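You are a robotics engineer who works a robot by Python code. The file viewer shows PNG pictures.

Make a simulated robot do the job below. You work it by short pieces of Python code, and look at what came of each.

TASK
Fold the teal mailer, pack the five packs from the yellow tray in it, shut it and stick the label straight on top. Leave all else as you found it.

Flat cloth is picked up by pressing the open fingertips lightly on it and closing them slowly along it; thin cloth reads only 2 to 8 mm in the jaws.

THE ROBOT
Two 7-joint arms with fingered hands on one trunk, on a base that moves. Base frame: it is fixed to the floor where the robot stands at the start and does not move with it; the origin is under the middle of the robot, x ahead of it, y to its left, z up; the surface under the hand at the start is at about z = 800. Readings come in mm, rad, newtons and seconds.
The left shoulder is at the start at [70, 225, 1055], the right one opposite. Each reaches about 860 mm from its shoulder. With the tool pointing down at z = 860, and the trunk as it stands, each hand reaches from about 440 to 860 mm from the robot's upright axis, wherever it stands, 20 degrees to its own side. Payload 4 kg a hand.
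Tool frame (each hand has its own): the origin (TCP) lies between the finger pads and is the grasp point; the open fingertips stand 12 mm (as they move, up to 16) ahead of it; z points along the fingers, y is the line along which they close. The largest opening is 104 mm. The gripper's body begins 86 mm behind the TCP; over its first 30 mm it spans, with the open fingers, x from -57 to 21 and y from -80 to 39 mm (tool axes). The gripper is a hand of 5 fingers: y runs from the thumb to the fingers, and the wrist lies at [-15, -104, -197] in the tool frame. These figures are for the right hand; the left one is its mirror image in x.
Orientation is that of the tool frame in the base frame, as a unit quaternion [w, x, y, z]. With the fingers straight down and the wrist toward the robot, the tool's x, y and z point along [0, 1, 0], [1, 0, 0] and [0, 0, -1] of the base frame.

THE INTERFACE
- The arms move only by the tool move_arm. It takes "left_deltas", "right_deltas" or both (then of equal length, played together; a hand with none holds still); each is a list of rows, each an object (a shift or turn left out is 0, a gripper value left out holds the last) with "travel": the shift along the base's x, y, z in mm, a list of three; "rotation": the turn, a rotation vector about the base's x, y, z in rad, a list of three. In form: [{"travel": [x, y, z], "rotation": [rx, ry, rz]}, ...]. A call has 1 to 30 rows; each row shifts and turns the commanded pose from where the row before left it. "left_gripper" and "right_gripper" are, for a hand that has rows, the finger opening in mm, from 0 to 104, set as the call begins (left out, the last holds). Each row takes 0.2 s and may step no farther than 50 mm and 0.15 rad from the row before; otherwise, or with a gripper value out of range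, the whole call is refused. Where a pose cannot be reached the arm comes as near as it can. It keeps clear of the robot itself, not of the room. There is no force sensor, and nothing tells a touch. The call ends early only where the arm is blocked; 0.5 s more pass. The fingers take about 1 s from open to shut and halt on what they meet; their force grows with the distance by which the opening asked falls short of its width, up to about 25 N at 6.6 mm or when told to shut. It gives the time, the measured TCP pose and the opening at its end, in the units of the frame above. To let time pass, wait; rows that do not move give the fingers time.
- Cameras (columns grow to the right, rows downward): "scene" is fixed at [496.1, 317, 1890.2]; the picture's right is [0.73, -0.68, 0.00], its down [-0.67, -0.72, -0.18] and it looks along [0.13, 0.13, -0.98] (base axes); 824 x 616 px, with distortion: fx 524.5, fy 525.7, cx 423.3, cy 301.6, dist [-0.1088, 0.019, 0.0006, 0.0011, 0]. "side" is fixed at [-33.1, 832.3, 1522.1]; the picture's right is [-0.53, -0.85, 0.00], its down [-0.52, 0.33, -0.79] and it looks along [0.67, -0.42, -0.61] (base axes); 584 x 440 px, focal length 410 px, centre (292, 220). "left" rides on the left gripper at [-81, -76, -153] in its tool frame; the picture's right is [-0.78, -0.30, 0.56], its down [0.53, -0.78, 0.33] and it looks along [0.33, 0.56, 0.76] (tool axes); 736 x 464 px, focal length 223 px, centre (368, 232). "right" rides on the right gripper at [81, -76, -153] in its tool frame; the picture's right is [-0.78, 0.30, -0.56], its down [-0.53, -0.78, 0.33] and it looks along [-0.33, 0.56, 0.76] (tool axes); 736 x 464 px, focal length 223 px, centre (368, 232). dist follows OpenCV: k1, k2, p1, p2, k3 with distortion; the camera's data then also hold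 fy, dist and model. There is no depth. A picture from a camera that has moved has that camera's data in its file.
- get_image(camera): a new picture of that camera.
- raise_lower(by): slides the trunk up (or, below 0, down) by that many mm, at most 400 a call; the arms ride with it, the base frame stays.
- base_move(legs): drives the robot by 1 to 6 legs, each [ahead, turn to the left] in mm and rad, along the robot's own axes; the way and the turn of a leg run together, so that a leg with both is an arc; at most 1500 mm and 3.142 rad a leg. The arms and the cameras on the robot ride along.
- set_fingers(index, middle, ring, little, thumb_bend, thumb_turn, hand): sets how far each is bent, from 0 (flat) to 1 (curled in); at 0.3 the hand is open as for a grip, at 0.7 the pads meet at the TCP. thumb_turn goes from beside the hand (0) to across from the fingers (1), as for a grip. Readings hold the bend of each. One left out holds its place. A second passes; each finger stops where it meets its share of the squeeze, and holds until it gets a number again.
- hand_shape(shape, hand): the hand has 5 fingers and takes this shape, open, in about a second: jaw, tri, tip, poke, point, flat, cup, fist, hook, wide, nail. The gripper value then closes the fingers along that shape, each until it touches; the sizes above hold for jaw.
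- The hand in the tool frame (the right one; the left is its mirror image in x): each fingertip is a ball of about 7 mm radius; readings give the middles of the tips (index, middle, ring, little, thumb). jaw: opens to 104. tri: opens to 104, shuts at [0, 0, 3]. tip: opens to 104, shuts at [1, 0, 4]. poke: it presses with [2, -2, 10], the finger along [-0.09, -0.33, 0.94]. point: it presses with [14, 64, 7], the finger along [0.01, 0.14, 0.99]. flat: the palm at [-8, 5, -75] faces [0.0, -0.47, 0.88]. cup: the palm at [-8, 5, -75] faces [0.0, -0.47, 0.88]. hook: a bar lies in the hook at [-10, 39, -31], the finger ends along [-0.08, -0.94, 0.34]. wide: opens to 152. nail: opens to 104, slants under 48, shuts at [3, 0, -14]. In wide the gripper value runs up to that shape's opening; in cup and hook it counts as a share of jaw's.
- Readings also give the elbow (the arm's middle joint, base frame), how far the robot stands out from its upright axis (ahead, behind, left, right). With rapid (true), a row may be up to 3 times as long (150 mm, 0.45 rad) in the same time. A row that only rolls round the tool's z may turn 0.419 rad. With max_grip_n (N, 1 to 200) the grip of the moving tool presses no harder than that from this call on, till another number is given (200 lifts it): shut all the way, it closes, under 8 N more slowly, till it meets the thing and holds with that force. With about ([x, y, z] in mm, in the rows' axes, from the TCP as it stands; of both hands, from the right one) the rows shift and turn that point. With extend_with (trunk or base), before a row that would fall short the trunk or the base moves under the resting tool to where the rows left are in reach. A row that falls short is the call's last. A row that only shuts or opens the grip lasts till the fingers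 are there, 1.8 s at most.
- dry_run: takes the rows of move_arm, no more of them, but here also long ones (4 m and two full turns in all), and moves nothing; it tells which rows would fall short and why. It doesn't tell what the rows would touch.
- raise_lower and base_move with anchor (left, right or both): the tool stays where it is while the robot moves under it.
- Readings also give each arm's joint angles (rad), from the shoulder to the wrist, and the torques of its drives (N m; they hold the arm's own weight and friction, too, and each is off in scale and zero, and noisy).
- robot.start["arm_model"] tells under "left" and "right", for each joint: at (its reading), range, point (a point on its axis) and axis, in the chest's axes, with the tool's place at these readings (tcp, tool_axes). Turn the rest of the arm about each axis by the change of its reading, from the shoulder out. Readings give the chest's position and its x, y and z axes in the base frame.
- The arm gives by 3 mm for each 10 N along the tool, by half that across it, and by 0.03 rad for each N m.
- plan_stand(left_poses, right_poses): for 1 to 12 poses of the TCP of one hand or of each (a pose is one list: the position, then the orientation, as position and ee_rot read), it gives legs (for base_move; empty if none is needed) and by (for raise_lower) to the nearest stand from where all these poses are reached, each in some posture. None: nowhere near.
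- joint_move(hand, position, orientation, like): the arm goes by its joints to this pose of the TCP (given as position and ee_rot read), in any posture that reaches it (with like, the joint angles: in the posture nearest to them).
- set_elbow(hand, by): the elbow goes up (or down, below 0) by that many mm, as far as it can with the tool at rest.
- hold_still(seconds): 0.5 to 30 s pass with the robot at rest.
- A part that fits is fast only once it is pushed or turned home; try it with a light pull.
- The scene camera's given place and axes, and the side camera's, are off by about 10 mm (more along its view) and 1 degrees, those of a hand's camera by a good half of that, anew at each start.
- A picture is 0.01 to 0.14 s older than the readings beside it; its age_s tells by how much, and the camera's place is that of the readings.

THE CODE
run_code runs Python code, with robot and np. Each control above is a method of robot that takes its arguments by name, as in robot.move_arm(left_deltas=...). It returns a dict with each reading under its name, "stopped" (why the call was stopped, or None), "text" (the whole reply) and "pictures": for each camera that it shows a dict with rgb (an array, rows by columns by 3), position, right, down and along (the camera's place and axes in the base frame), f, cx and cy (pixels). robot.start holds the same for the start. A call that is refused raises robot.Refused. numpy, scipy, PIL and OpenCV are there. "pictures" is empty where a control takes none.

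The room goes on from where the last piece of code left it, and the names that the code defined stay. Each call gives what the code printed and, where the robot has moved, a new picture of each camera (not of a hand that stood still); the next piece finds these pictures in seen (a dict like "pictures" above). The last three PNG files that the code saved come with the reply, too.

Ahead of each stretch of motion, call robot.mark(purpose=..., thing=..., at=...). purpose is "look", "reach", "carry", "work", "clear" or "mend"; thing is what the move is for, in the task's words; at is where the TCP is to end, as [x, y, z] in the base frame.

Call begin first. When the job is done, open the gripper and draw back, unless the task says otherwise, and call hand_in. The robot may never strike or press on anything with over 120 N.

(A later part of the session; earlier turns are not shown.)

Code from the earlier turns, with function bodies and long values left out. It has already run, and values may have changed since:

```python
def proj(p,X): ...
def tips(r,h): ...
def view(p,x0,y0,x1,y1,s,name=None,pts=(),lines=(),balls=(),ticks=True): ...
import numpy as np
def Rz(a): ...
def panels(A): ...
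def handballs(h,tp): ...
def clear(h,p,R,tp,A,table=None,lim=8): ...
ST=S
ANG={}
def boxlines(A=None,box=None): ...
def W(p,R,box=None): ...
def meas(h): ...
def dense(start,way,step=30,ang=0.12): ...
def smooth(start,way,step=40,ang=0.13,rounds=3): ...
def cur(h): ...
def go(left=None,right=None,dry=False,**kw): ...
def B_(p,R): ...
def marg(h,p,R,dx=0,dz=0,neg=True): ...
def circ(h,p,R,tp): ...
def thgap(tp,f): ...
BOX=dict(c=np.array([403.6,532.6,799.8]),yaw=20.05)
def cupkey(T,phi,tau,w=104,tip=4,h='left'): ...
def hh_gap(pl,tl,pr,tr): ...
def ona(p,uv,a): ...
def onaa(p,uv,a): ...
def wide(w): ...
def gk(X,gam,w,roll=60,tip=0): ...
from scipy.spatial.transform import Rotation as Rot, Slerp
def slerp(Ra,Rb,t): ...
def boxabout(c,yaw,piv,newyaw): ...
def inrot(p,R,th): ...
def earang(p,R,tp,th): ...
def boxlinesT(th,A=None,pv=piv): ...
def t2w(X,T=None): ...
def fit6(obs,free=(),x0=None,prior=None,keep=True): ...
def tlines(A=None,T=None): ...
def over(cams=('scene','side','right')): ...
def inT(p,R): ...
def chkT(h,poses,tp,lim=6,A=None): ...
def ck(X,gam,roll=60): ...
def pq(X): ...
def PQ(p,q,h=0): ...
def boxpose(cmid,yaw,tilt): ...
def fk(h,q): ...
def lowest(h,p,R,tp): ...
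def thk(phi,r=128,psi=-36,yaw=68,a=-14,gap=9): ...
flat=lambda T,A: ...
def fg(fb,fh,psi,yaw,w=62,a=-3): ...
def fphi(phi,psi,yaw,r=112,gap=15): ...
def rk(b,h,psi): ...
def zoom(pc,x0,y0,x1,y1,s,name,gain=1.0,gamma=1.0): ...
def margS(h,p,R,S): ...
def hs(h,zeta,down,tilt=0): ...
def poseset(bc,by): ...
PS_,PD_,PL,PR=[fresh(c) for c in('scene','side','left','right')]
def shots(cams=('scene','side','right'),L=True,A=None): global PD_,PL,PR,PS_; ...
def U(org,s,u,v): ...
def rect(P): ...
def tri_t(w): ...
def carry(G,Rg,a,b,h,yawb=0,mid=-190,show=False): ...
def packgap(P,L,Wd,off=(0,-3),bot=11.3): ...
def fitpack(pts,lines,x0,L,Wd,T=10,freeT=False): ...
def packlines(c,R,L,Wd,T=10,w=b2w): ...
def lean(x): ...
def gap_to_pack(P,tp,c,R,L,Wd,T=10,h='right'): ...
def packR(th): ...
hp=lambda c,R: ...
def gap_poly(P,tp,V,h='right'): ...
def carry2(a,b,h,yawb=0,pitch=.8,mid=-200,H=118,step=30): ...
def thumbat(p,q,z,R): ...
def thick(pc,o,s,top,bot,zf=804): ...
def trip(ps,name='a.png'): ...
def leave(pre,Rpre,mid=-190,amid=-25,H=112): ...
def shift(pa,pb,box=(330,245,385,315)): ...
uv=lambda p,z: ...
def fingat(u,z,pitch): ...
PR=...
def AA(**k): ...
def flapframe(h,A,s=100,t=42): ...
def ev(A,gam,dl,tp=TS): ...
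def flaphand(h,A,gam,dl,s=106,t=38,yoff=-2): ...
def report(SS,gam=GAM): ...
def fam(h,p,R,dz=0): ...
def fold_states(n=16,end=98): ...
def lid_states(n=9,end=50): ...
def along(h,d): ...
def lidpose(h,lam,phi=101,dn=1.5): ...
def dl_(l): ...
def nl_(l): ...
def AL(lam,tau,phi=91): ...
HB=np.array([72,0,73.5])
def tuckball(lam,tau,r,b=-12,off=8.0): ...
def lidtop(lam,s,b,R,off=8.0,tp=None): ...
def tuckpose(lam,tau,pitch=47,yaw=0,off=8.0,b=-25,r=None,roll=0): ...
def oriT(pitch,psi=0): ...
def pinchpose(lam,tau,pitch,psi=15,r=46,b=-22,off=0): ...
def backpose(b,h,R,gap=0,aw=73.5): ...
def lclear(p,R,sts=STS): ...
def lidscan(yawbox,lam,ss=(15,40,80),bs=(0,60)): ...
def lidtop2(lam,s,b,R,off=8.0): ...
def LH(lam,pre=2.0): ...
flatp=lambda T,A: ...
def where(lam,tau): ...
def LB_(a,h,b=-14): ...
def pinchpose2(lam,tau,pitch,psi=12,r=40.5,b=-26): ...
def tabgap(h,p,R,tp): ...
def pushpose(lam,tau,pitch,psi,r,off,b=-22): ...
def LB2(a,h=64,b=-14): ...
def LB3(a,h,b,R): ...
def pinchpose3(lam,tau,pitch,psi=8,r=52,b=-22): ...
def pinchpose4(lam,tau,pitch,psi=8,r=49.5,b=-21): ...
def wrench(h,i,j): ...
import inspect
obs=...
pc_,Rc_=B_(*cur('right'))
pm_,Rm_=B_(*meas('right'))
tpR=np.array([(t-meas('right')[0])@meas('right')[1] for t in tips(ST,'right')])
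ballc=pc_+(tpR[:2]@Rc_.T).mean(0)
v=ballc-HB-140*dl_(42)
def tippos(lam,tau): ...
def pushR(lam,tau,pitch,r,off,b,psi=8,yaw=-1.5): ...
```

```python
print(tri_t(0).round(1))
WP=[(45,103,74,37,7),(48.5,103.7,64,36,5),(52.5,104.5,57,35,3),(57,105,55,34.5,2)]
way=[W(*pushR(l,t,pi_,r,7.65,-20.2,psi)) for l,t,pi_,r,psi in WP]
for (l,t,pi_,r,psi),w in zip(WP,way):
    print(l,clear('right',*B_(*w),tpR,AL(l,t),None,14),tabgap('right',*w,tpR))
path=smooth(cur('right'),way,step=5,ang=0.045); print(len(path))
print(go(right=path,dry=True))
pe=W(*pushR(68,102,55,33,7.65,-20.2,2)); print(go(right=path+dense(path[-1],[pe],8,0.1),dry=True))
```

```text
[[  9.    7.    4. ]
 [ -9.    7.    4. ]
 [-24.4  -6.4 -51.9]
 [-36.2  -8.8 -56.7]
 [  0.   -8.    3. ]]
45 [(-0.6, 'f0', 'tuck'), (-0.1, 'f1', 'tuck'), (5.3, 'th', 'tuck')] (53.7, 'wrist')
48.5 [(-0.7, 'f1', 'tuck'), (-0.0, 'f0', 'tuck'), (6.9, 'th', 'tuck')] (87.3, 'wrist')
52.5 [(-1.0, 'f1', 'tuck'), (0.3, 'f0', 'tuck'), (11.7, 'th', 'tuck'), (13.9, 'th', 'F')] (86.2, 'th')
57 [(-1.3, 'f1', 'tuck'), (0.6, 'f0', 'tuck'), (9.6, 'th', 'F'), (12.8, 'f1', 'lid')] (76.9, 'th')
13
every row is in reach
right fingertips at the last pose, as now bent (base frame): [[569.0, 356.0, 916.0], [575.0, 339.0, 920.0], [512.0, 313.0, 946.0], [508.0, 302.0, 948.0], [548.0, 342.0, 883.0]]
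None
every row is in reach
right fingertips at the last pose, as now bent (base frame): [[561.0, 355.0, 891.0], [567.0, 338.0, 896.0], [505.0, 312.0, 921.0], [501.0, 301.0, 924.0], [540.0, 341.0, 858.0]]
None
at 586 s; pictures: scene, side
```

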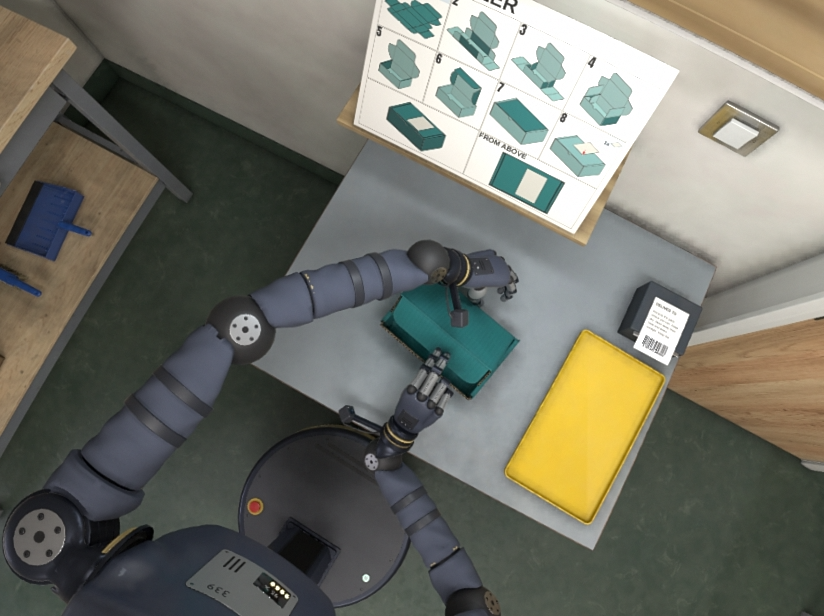

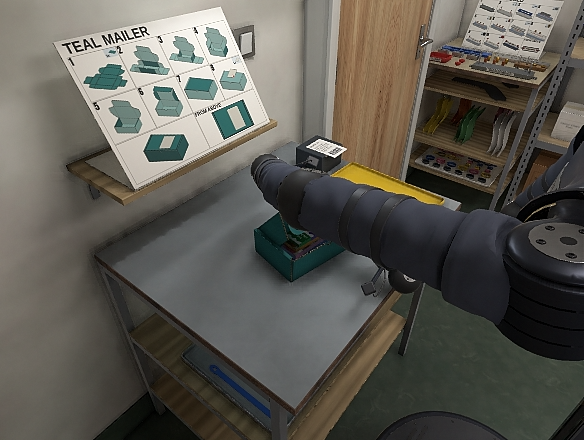

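```python
robot.mark(purpose='work',thing='lid of the teal mailer',at=[float(v) for v in path[-1][0]])
r=go(right=path)
where(57,105); print(B_(*meas('right'))[0]-B_(*cur('right'))[0], B_(*meas('left'))[0]-B_(*cur('left'))[0])
tpR2=np.array([(t-meas('right')[0])@meas('right')[1] for t in tips(ST,'right')]); print(tpR2.round(1))
shots(('scene','side','right'),A=AL(57,105))
```

```text
right off target [-1.4  0.4 -0.8] turn [-0.004 -0.007 -0.002] w 39.9
L [115.3 -39.   69.3] -38.6 20.1
L [124.  -24.9  64.9] -48.3 21.1
L [ 84.9 -11.8  65.9] -15.0 0.6
R [-66.6 -10.7 115.8] 38.8 9.6
R [-63.1 -28.1 121.3] 32.5 8.0
R [-99.  -23.1  72.7] 89.8 27.1
[-1.37928107  0.58599034 -0.78638656] [0.58490609 0.35871451 1.81786946]
[[ 10.    5.2   5.3]
 [ -7.3  11.9   4.9]
 [-25.   -4.9 -62.7]
 [-36.4  -5.7 -69. ]
 [ -3.  -48.5   3. ]]
at 590 s; pictures: scene, right, side, a.png, b.png, c.png
```

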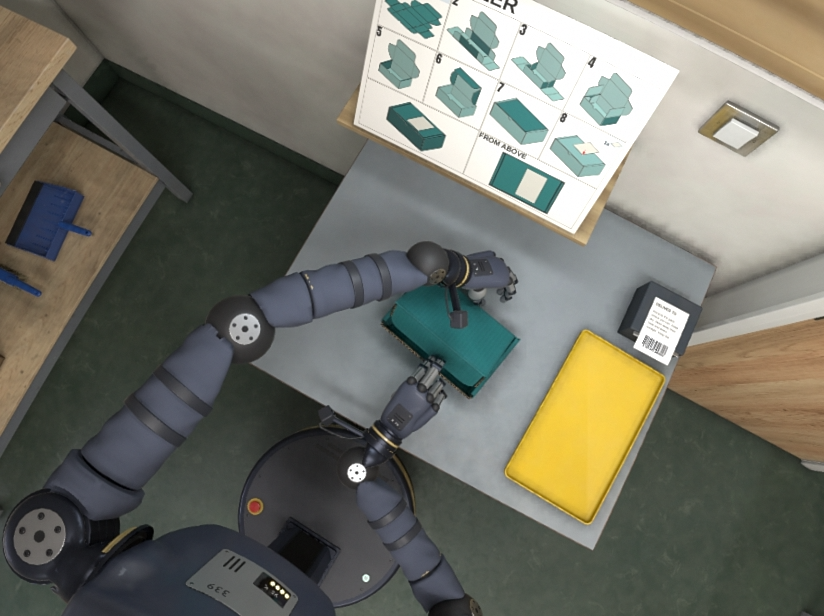

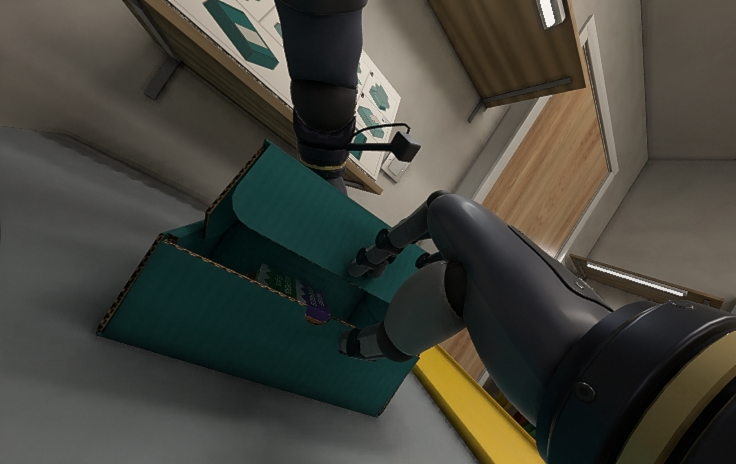

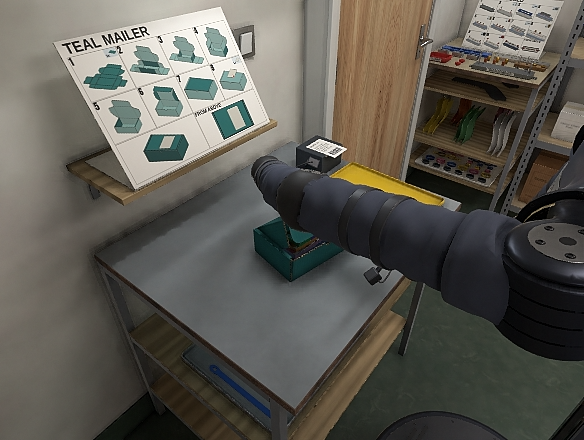

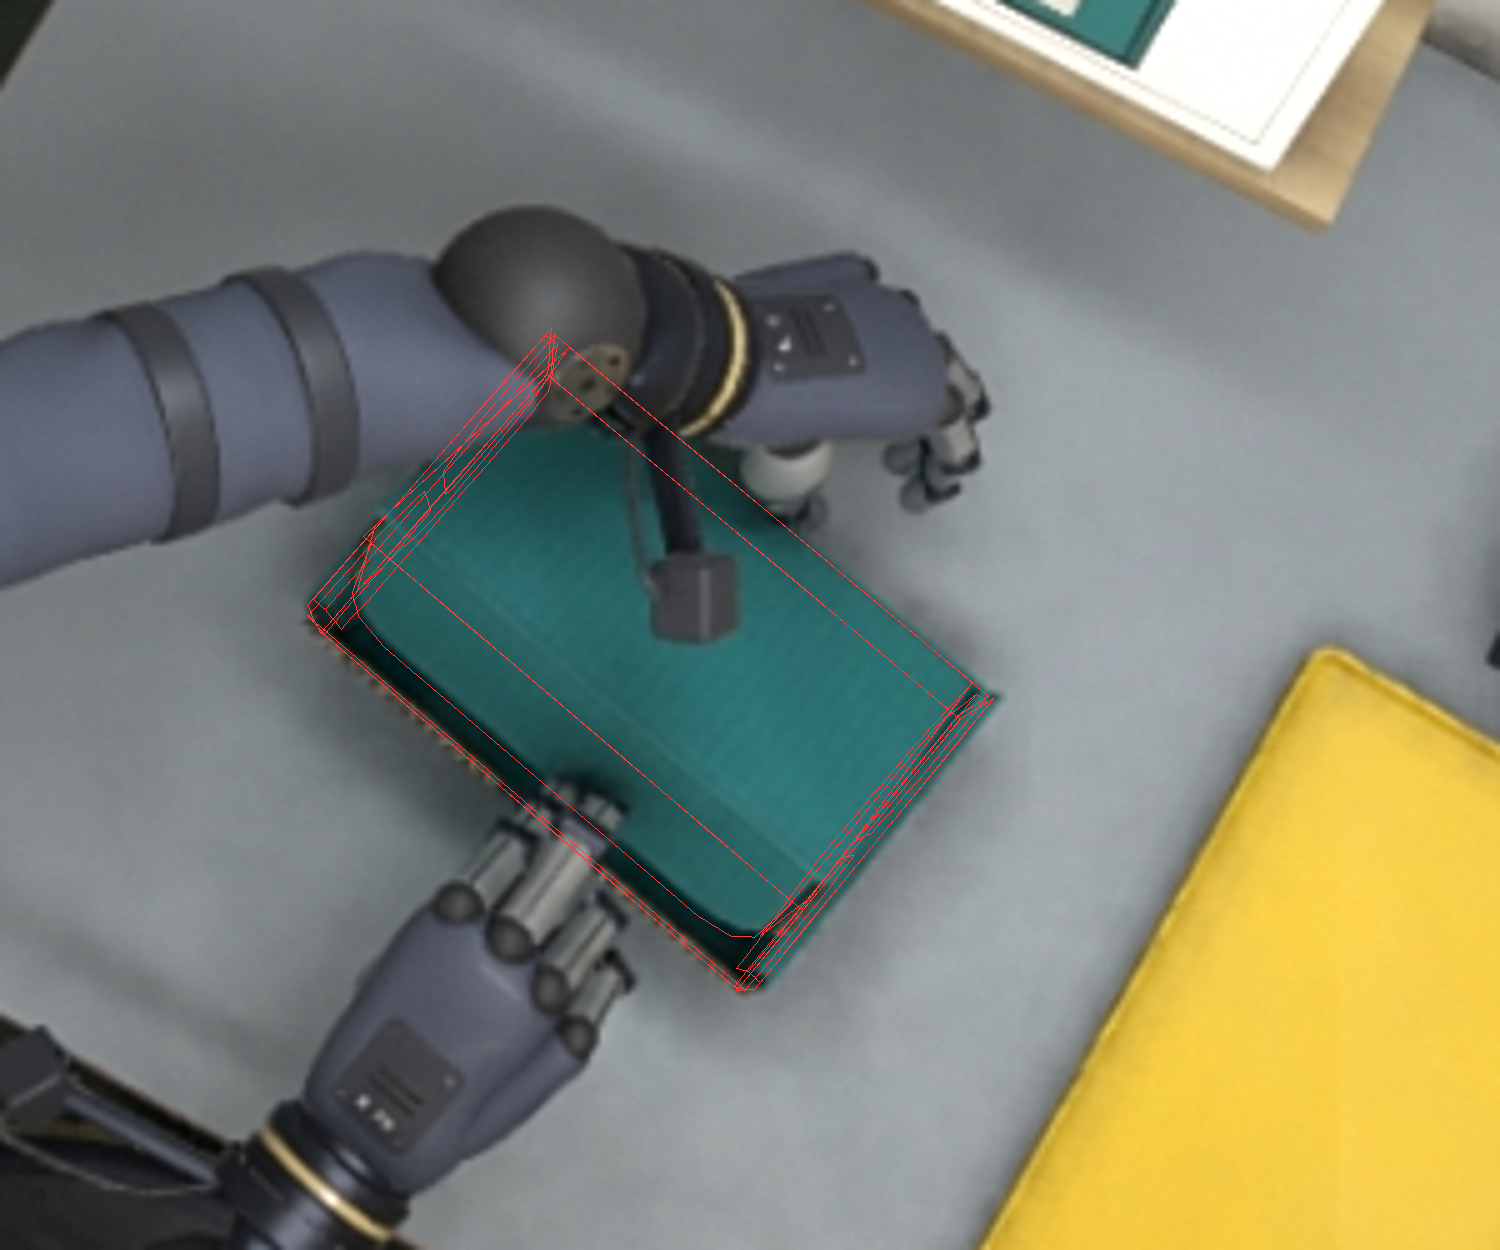

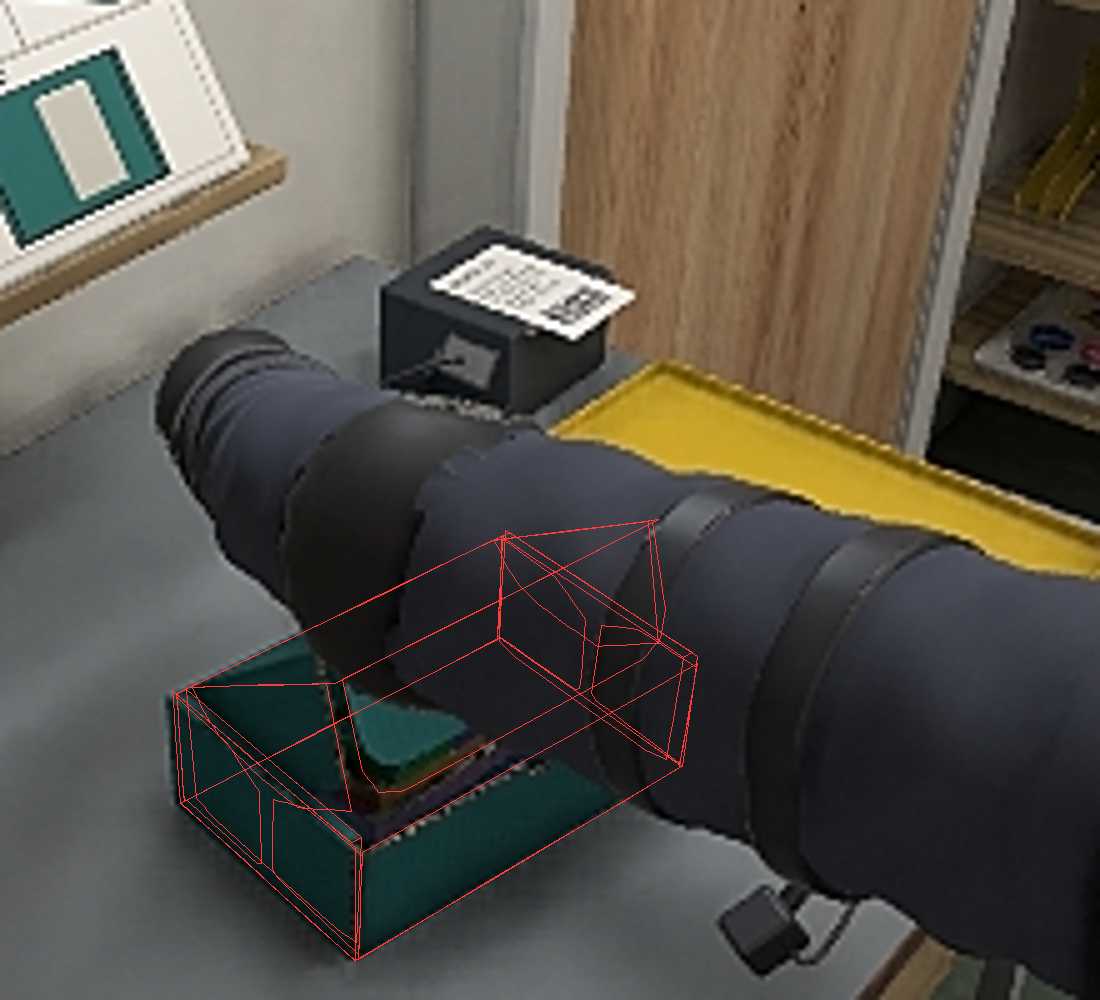

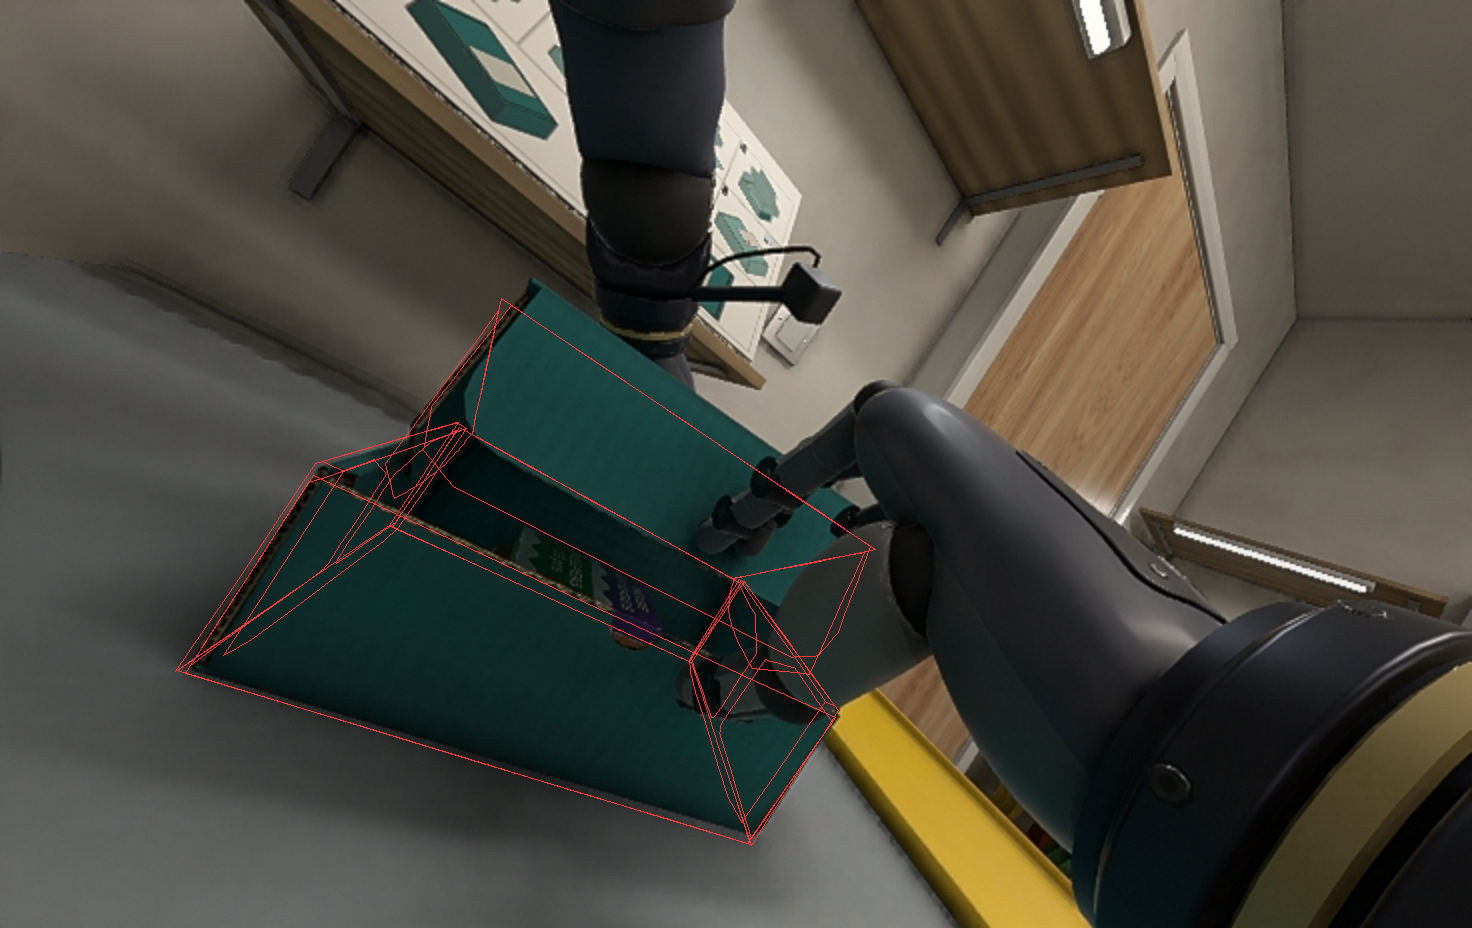

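```python
view(PS_,360,250,540,420,8,'a.png'); view(PD_,240,190,380,290,9,'b.png'); view(PR,60,110,460,440,4,'c.png')
print(ST.keys())
```

```text
dict_keys(['stopped', 'text', 'time', 'left_position', 'left_ee_rot', 'left_gripper_width', 'left_shape', 'left_bend', 'left_fingertips', 'left_joint angles', 'left_joint torques', 'left_elbow', 'right_position', 'right_ee_rot', 'right_gripper_width', 'right_shape', 'right_bend', 'right_fingertips', 'right_joint angles', 'right_joint torques', 'right_elbow', "right joints allow a turn about the tool's z of", 'trunk travel left (down, up)', 'robot x, y, heading', 'stands out', 'chest position', 'chest axes', 'pictures'])
at 590 s; pictures: a.png, b.png, c.png
```

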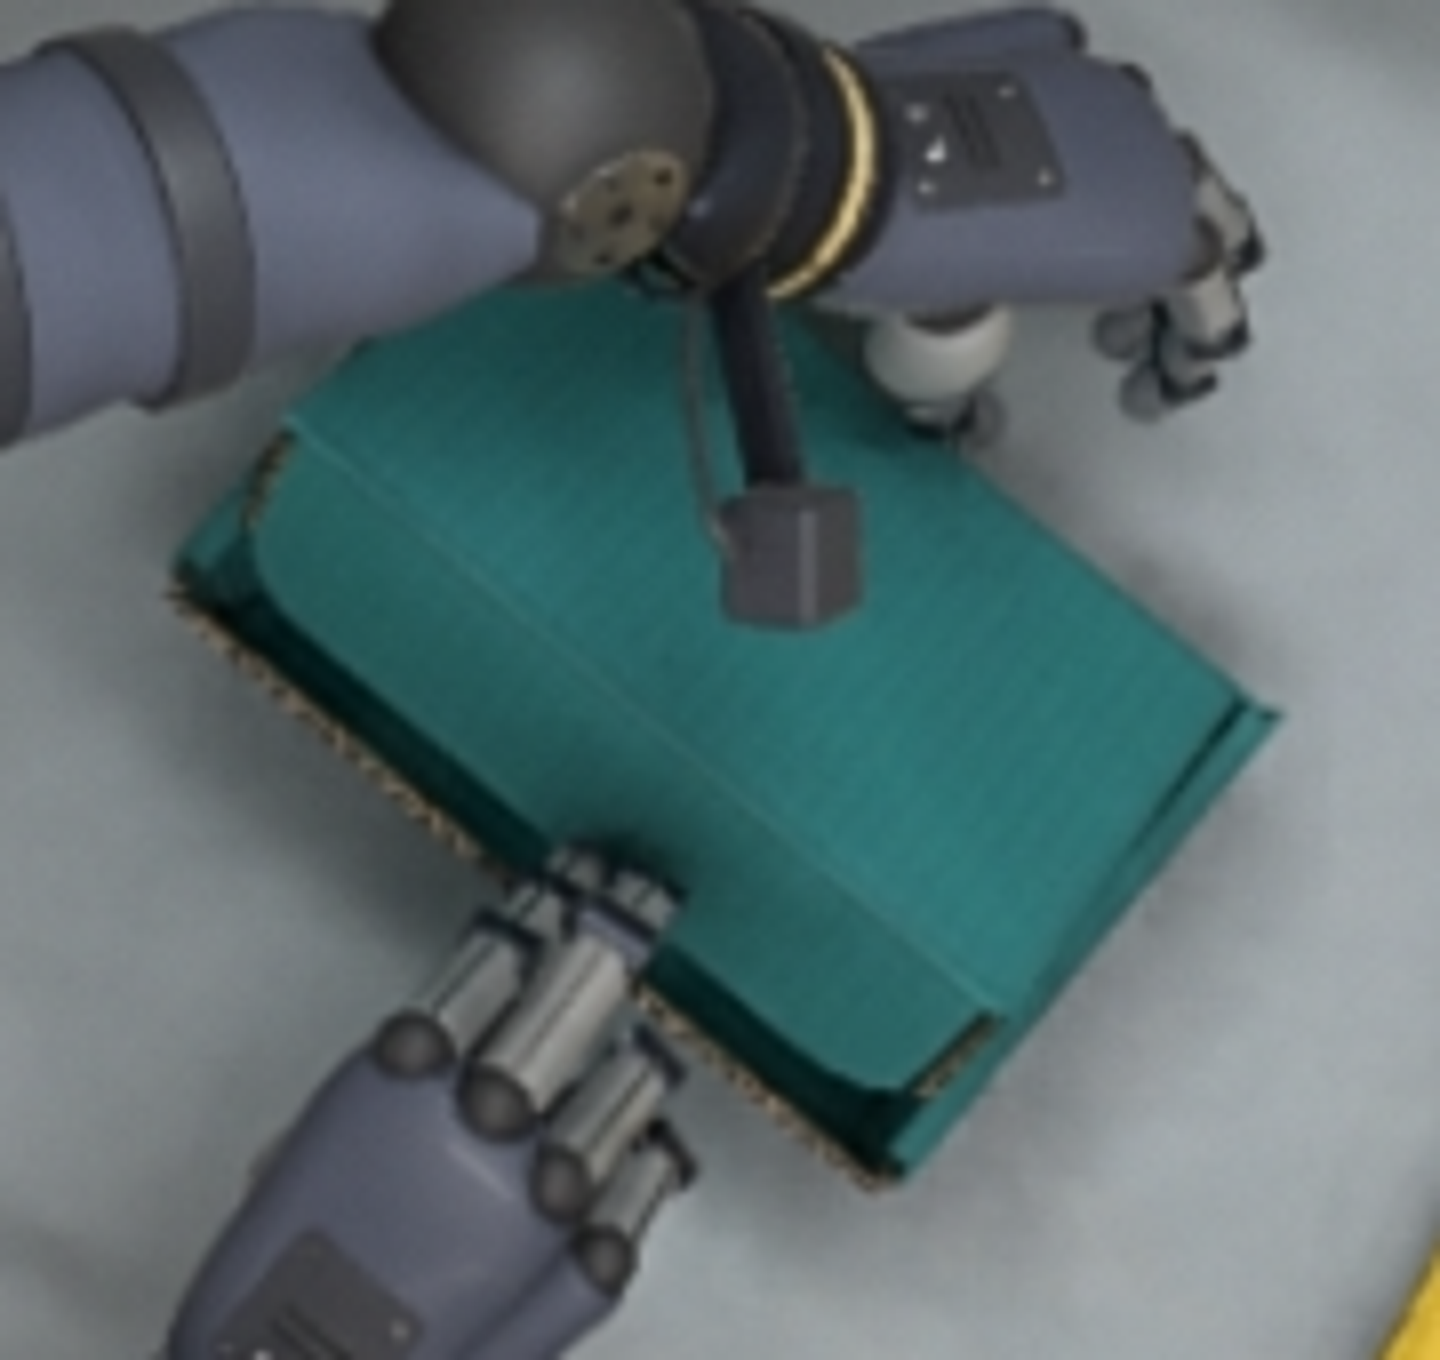

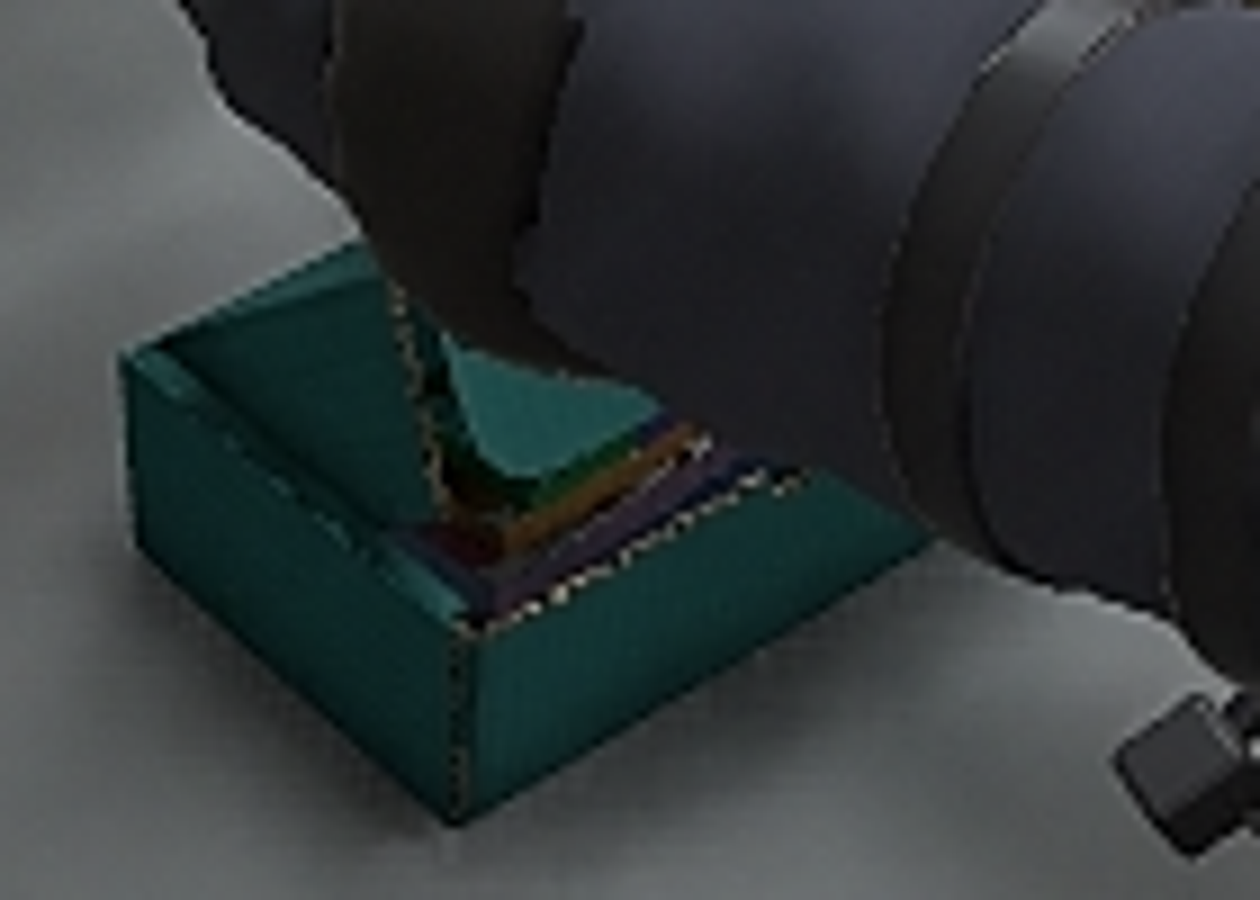

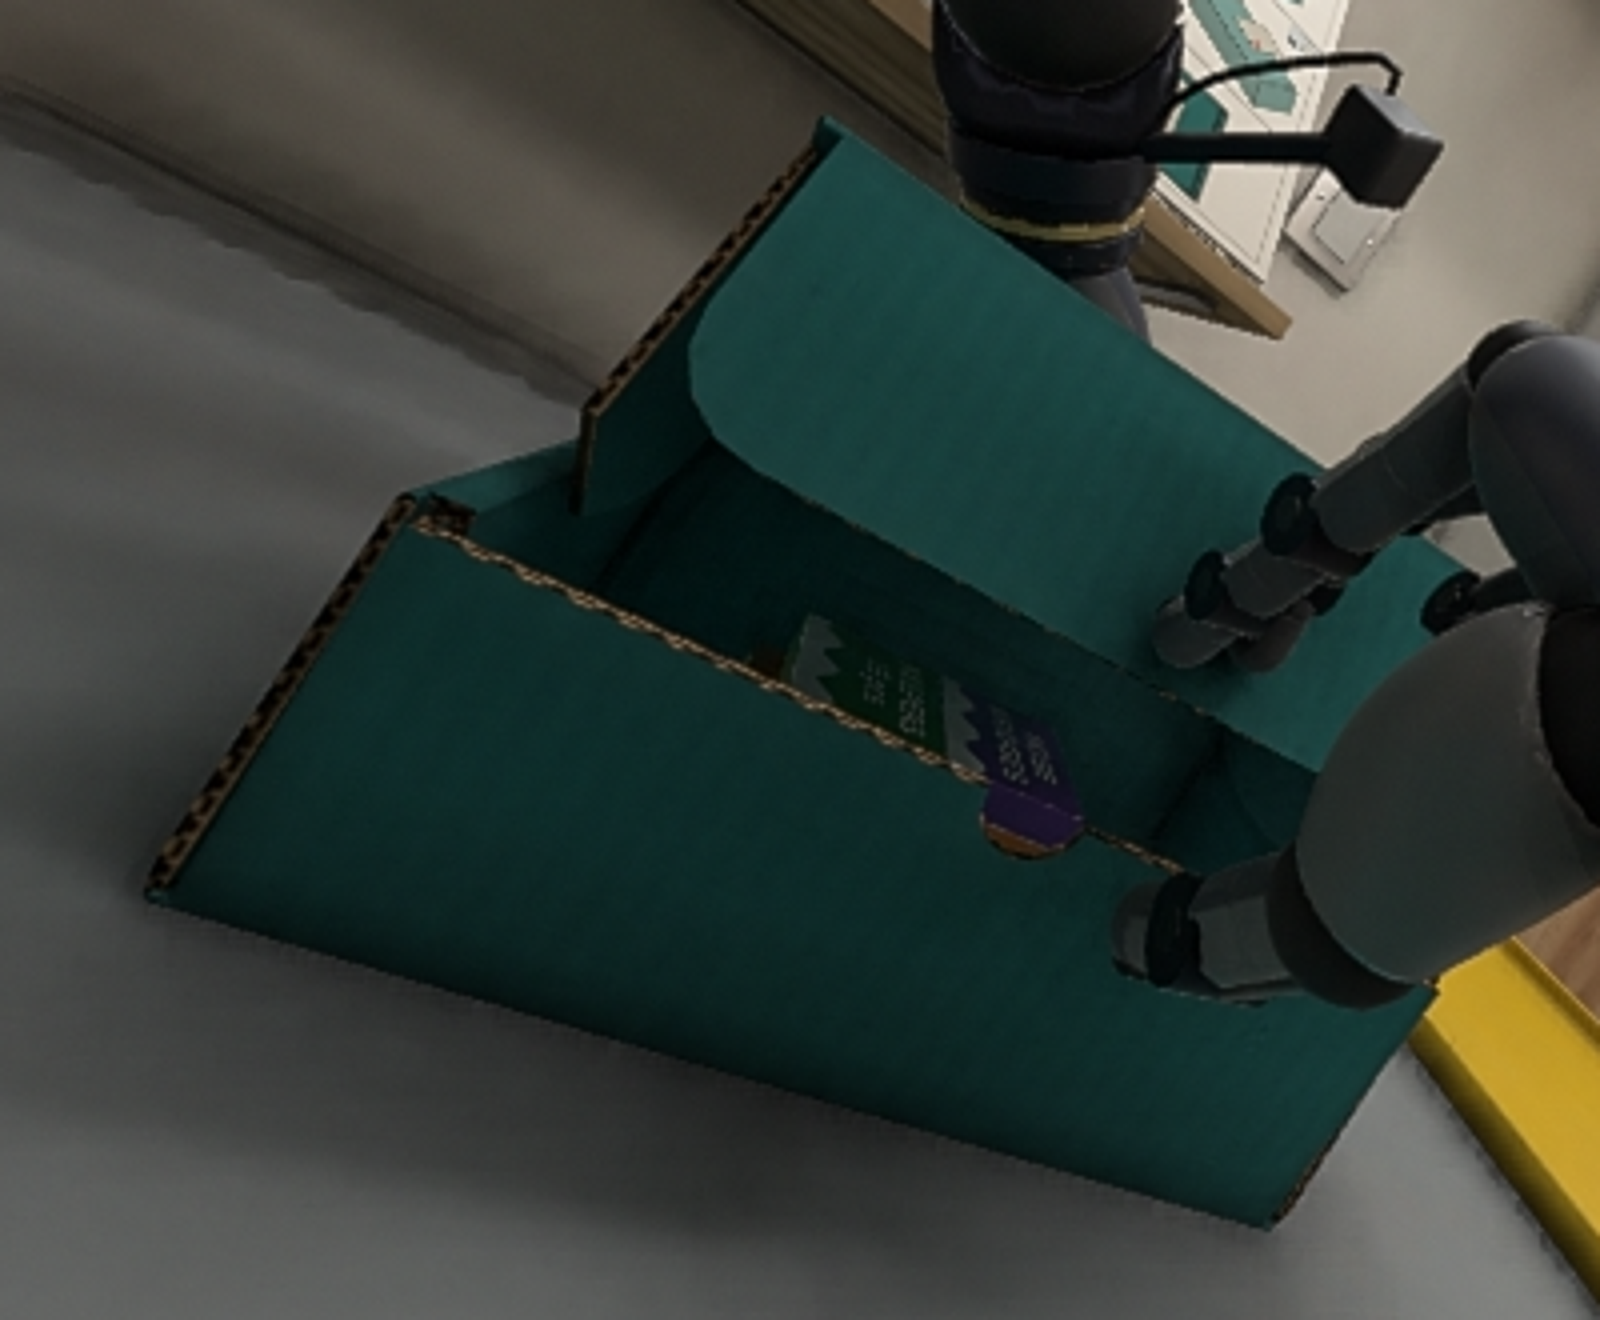

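```python
ANG.update(AL(52,105)); 
obs=[(PS_,(360,250),8,[('F',-144.5,110,172,594),('F',-144.5,-110,880,1189),('lid',284.5,102,290,420),('lid',284.5,-102,1005,1020),('B',144.5,-110,1266,709)]),
(PD_,(240,190),9,[('F',-144.5,110,477,634),('F',-72,110,463,826),('B',144.5,110,130,354),('B',72,110,143,548),('tuck',351,78,540,477)]),
(PR,(60,110),4,[('F',-144.5,110,420,522),('F',-144.5,-110,1438,990),('lid',284.5,102,826,120),('tuck',351,78,748,466),('F',-72,110,172,898),('F',-72,-110,1268,1226)])]
x=fit6(obs,free=('lid','tuck','B','F'),x0=[635,375,799.8,7.2,0,0],prior=flatp)
BOX['c']=np.array([x[0],x[1],799.8]); BOX['yaw']=x[3]
where(ANG['lid'],ANG['tuck']); print(tippos(ANG['lid'],ANG['tuck']))
print(ST['text'])
```

```text
pose [ 6.375e+02  3.730e+02  8.002e+02  7.700e+00 -0.000e+00  1.000e-01] {'lid': 48.2, 'tuck': 108.8, 'B': 92.1, 'F': 85.8} res [1.9 1.7 1.4 1.7 1.5 0.9 1.3 1.9 1.6 1.3 1.5 0.6 0.2 1.5 0.8 1.8]
L [111.  -37.8  69.3] -31.8 22.9
L [119.8 -23.7  64.9] -41.4 25.4
L [ 80.8 -10.3  65.9] -11.6 0.2
R [-70.6  -7.8 115.8] 61.9 15.3
R [-67.3 -25.2 121.3] 55.6 14.4
R [-103.2  -19.8   72.7] 114.2 28.4
[-58.32695617   0.         105.59789949]
time: 589.5
left_position: [738.2, 366.3, 869.7]
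left_ee_rot: [0.096, 0.832, 0.54, -0.083]
left_gripper_width: 25.9
left_shape: tri
left_bend: [0.59, 0.6, 0.95, 0.96, 0.6, 1.0]
left_fingertips: [[-8.0, 19.4, 4.0], [9.2, 19.3, 4.3], [25.4, -6.6, -55.0], [37.5, -7.9, -61.8], [-0.2, -20.8, 2.7]]
left_joint angles: [1.4, -0.031, -2.035, 0.634, -0.799, 0.496, 2.805]
left_joint torques: [20.63, -0.41, 4.59, -1.7, 0.17, -0.6, -0.06]
left_elbow: [383.9, 550.0, 1165.7]
right_position: [562.6, 345.0, 914.2]
right_ee_rot: [0.302, 0.588, 0.662, 0.353]
right_gripper_width: 39.9
right_shape: fingers
right_bend: [0.67, 0.65, 1.0, 1.0, 0.42, 1.0]
right_fingertips: [[10.0, 5.2, 5.3], [-7.3, 11.9, 4.9], [-25.0, -4.9, -62.7], [-36.4, -5.7, -69.0], [-3.0, -48.5, 3.0]]
right_joint angles: [0.218, 0.314, -1.094, 1.88, -1.239, -1.295, 1.471]
right_joint torques: [5.92, -1.29, 4.27, 7.53, -0.7, -0.27, 0.05]
right_elbow: [291.4, -3.0, 920.3]
right joints allow a turn about the tool's z of: [1.047, -4.887]
trunk travel left (down, up): [-727.0, 213.0]
robot x, y, heading: [62.2, 247.9, 0.29]
stands out: [748.0, 270.0, 308.0, 379.0]
chest position: [61.5, 251.2, 1231.4]
chest axes: [[0.9578, 0.2875, 0.0003], [-0.2875, 0.9578, -0.0002], [-0.0003, 0.0001, 1.0]]
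at 590 s; pictures: none, as the robot has not moved
```

```python
for ob in (obs,obs[:2]):
    ANG.update(AL(52,105)); ANG['F']=86.5
    x=fit6(ob,free=('lid','tuck','F'),x0=[635,375,799.8,7.2,0,0],prior=flatp)
    BOX['c']=np.array([x[0],x[1],799.8]); BOX['yaw']=x[3]
    where(ANG['lid'],ANG['tuck']); print(tippos(ANG['lid'],ANG['tuck']))
print([(np.ravel(proj(PR,t))-[60,110])*4 for t in tips(ST,'right')[[0,1,4]]])
view(PL,0,0,736,464,2,'a.png',lines=boxlines())
```

```text
pose [ 6.370e+02  3.729e+02  8.003e+02  7.700e+00 -0.000e+00  1.000e-01] {'lid': 50.7, 'tuck': 107.0, 'F': 86.2} res [1.9 1.6 1.9 2.1 2.  0.9 1.3 1.7 1.7 1.3 1.5 0.5 0.8 1.5 1.1 1.9]
L [111.5 -37.7  69.3] -33.3 21.8
L [120.3 -23.6  64.9] -42.9 23.9
L [ 81.4 -10.2  65.9] -12.1 0.0
R [-70.1  -7.8 115.8] 55.6 13.7
R [-66.7 -25.2 121.3] 49.3 12.6
R [-102.6  -19.9   72.7] 107.8 27.4
[-61.54791247   0.         100.58734407]
pose [635.2 375.7 799.8   7.6   0.    0. ] {'lid': 51.2, 'tuck': 106.4, 'F': 86.0} res [0.5 0.4 0.1 0.3 0.5 0.7 0.3 0.8 0.8 0.2]
L [113.  -40.4  69.3] -34.6 22.5
L [121.8 -26.3  64.9] -44.2 24.5
L [ 82.8 -13.   65.9] -13.2 0.8
R [-68.6 -10.9 115.8] 54.0 11.9
R [-65.3 -28.3 121.3] 47.7 10.8
R [-101.1  -23.    72.7] 106.2 25.5
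[-62.42555398   0.          99.75584073]
[array([1178.79028685,  632.22375363]), array([1254.05626354,  643.29469923]), array([1143.09437016,  932.71076061])]
at 590 s; pictures: a.png
```

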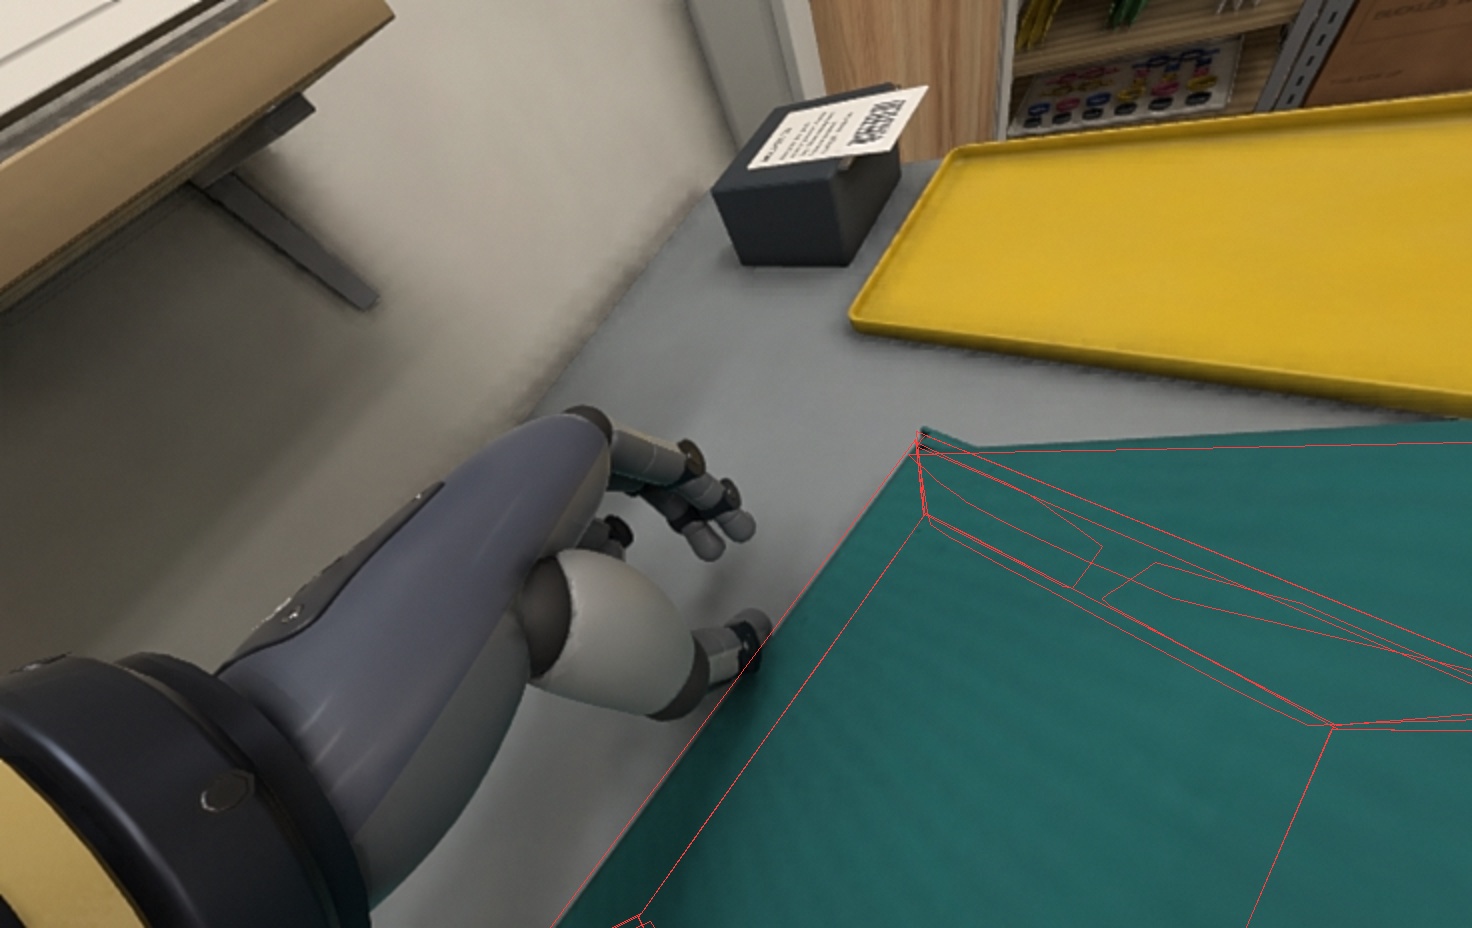

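```python
tpL=np.array([(t-meas('left')[0])@meas('left')[1] for t in tips(ST,'left')]); tpLm=tpL*[-1,1,1]
pL,RL_=B_(*meas('left')); pLc,RLc2=B_(*cur('left')); print(pL,pLc, Rot.from_matrix(RL_@RLc2.T).as_rotvec(degrees=True))
Nn,X,rr=handballs('left',tpLm)
for n,x,r_ in zip(Nn,X,rr):
    if n in('th','cam'): print(n,(pL+RL_@x).round(1),round(r_,1))
print(clear('left',pL,RL_,tpLm,AL(51,106),None,20))
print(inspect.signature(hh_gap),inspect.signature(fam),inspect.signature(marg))
zoom(PL,300,260,420,380,10,'a.png',1.6,0.8)
```

```text
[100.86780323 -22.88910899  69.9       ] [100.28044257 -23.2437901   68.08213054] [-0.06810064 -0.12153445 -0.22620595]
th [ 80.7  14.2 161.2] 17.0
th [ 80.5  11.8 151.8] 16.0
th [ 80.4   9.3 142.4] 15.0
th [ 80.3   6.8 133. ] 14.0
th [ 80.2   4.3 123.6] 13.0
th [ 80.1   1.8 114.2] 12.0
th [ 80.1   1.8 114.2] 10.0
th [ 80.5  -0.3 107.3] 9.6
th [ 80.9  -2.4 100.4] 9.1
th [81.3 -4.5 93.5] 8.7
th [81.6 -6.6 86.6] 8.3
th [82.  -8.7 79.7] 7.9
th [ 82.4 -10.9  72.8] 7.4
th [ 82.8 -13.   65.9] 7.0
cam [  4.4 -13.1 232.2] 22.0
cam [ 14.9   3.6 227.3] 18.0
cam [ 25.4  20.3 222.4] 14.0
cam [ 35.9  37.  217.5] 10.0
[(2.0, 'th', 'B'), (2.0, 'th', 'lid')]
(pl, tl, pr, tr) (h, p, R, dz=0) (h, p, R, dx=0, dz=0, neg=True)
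at 590 s; pictures: a.png
```

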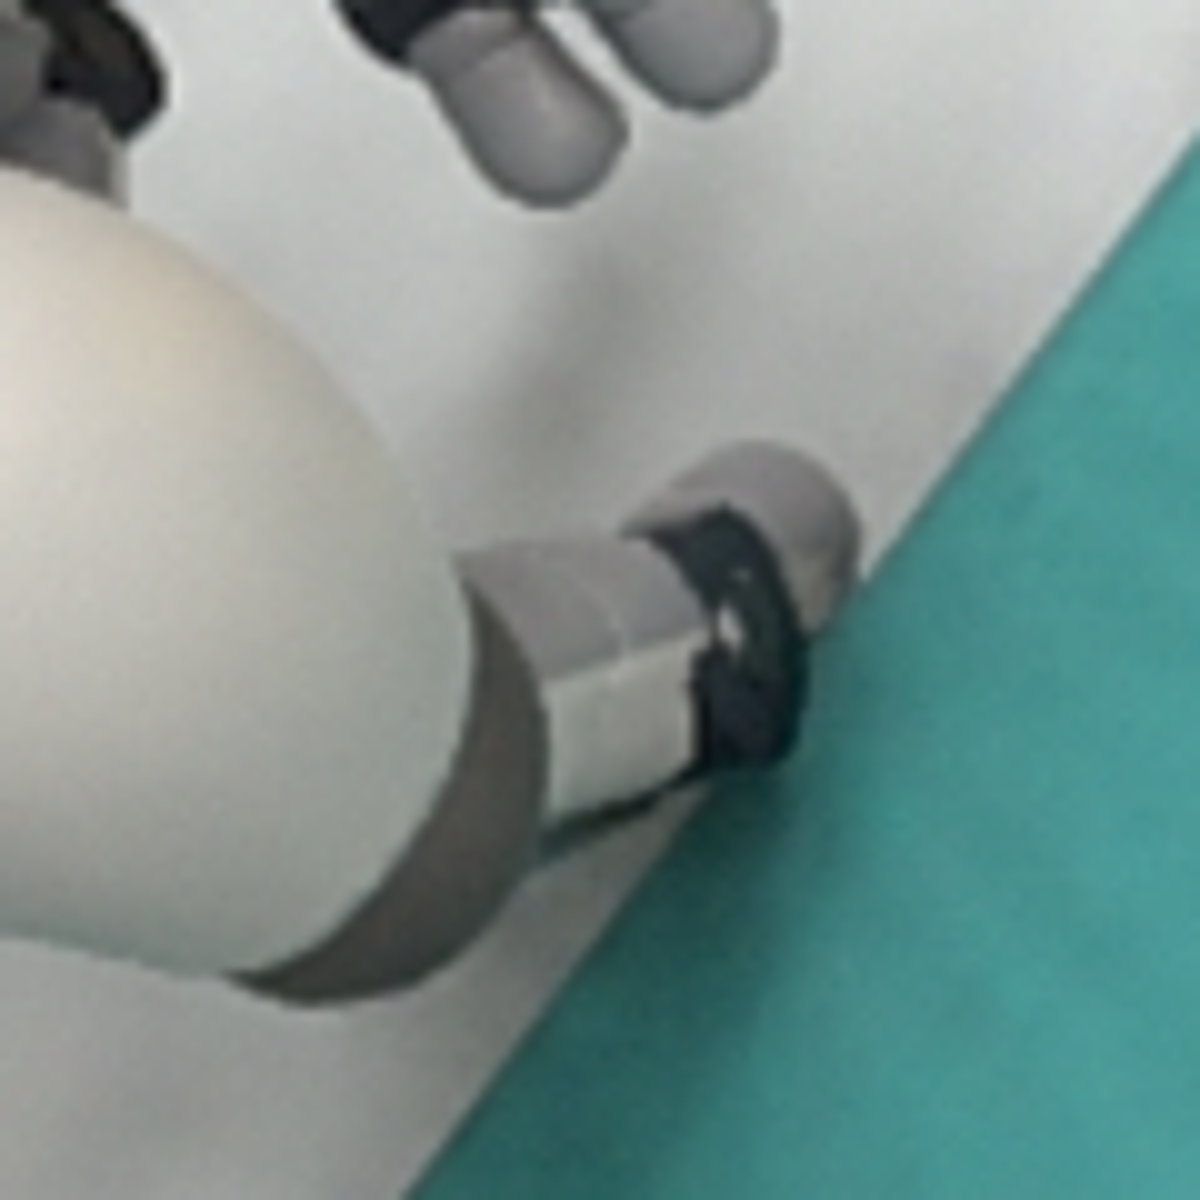

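```python
dL=pLc-pL
def thumbat(X,R=RLc2): return np.array(X)-R@tpL[4]+dL,R
def onlid(lam,s,off,b): return HB+s*dl_(lam)+off*nl_(lam)+[0,b,0]
pts=[[83.5,-13,73],[82.6,-13.3,79],onlid(51.2,3,12,-14),onlid(51.2,30,12.5,-16),onlid(51.2,70,12.5,-17),onlid(51.2,90,12,-17),onlid(51.2,96,9.5,-17)]
way=[W(*thumbat(X)) for X in pts]
for X,w in zip(pts,way):
    print(np.round(X,1),clear('left',B_(*w)[0]-dL,B_(*w)[1],tpLm,AL(51.2,106),None,20),hh_gap(w,tpLm,meas('right'),tpR2))
path=dense(cur('left'),way[:3],6,0.1)+dense(way[2],way[3:5],15,0.1)+dense(way[4],way[5:],10,0.1); print(len(path))
print(go(left=path,dry=True))
pe=[W(*thumbat(onlid(l,96,7,-17))) for l in (58,65,75,90)]
print(go(left=path+dense(path[-1],pe,12,0.1),dry=True))
for l,w in zip((58,65,75,90),pe): print(l,clear('left',B_(*w)[0]-dL,B_(*w)[1],tpLm,AL(l,100),None,20),hh_gap(w,tpLm,W(*pushR(65,104,55,36,11,-20,2)),tpR2),fam('left',*w) if l==90 and 0 else '')
```

```text
[ 83.5 -13.   73. ] [(3.5, 'th', 'B'), (3.5, 'th', 'lid')] 81.25816921015452
[ 82.6 -13.3  79. ] [(3.9, 'th', 'B'), (3.9, 'th', 'lid')] 84.83079010825679
[ 77.2 -14.   84.7] [(4.0, 'th', 'lid'), (4.4, 'th', 'B')] 85.46942777226556
[ 56.5 -16.  102. ] [(4.5, 'th', 'lid')] 88.59645913315758
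[ 25.3 -17.  127.1] [(4.5, 'th', 'lid')] 76.69766733055026
[  9.4 -17.  139.2] [(4.0, 'th', 'lid')] 62.56924022511615
[  3.1 -17.  141.1] [(1.5, 'th', 'lid')] 56.85654811702627
15
every row is in reach
left fingertips at the last pose, as now bent (base frame): [[673.0, 335.0, 944.0], [681.0, 351.0, 939.0], [664.0, 391.0, 991.0], [668.0, 403.0, 995.0], [640.0, 360.0, 940.0]]
None
every row is in reach
left fingertips at the last pose, as now bent (base frame): [[646.0, 332.0, 883.0], [654.0, 348.0, 879.0], [637.0, 387.0, 930.0], [641.0, 400.0, 934.0], [613.0, 356.0, 879.0]]
None
58 [(-1.0, 'th', 'lid'), (17.9, 'f0', 'lid'), (18.7, 'f1', 'lid')] 55.23745710160761 
65 [(-1.0, 'th', 'lid'), (14.5, 'f1', 'lid'), (14.9, 'f0', 'lid')] 47.30379452476018 
75 [(-1.0, 'th', 'lid'), (8.0, 'f1', 'lid'), (10.1, 'f0', 'lid')] 38.547370017625084 
90 [(-2.1, 'f1', 'lid'), (-1.0, 'th', 'lid'), (2.3, 'f0', 'lid'), (17.9, 'f2', 'lid')] 33.1525283043044
at 590 s; pictures: scene, side
```

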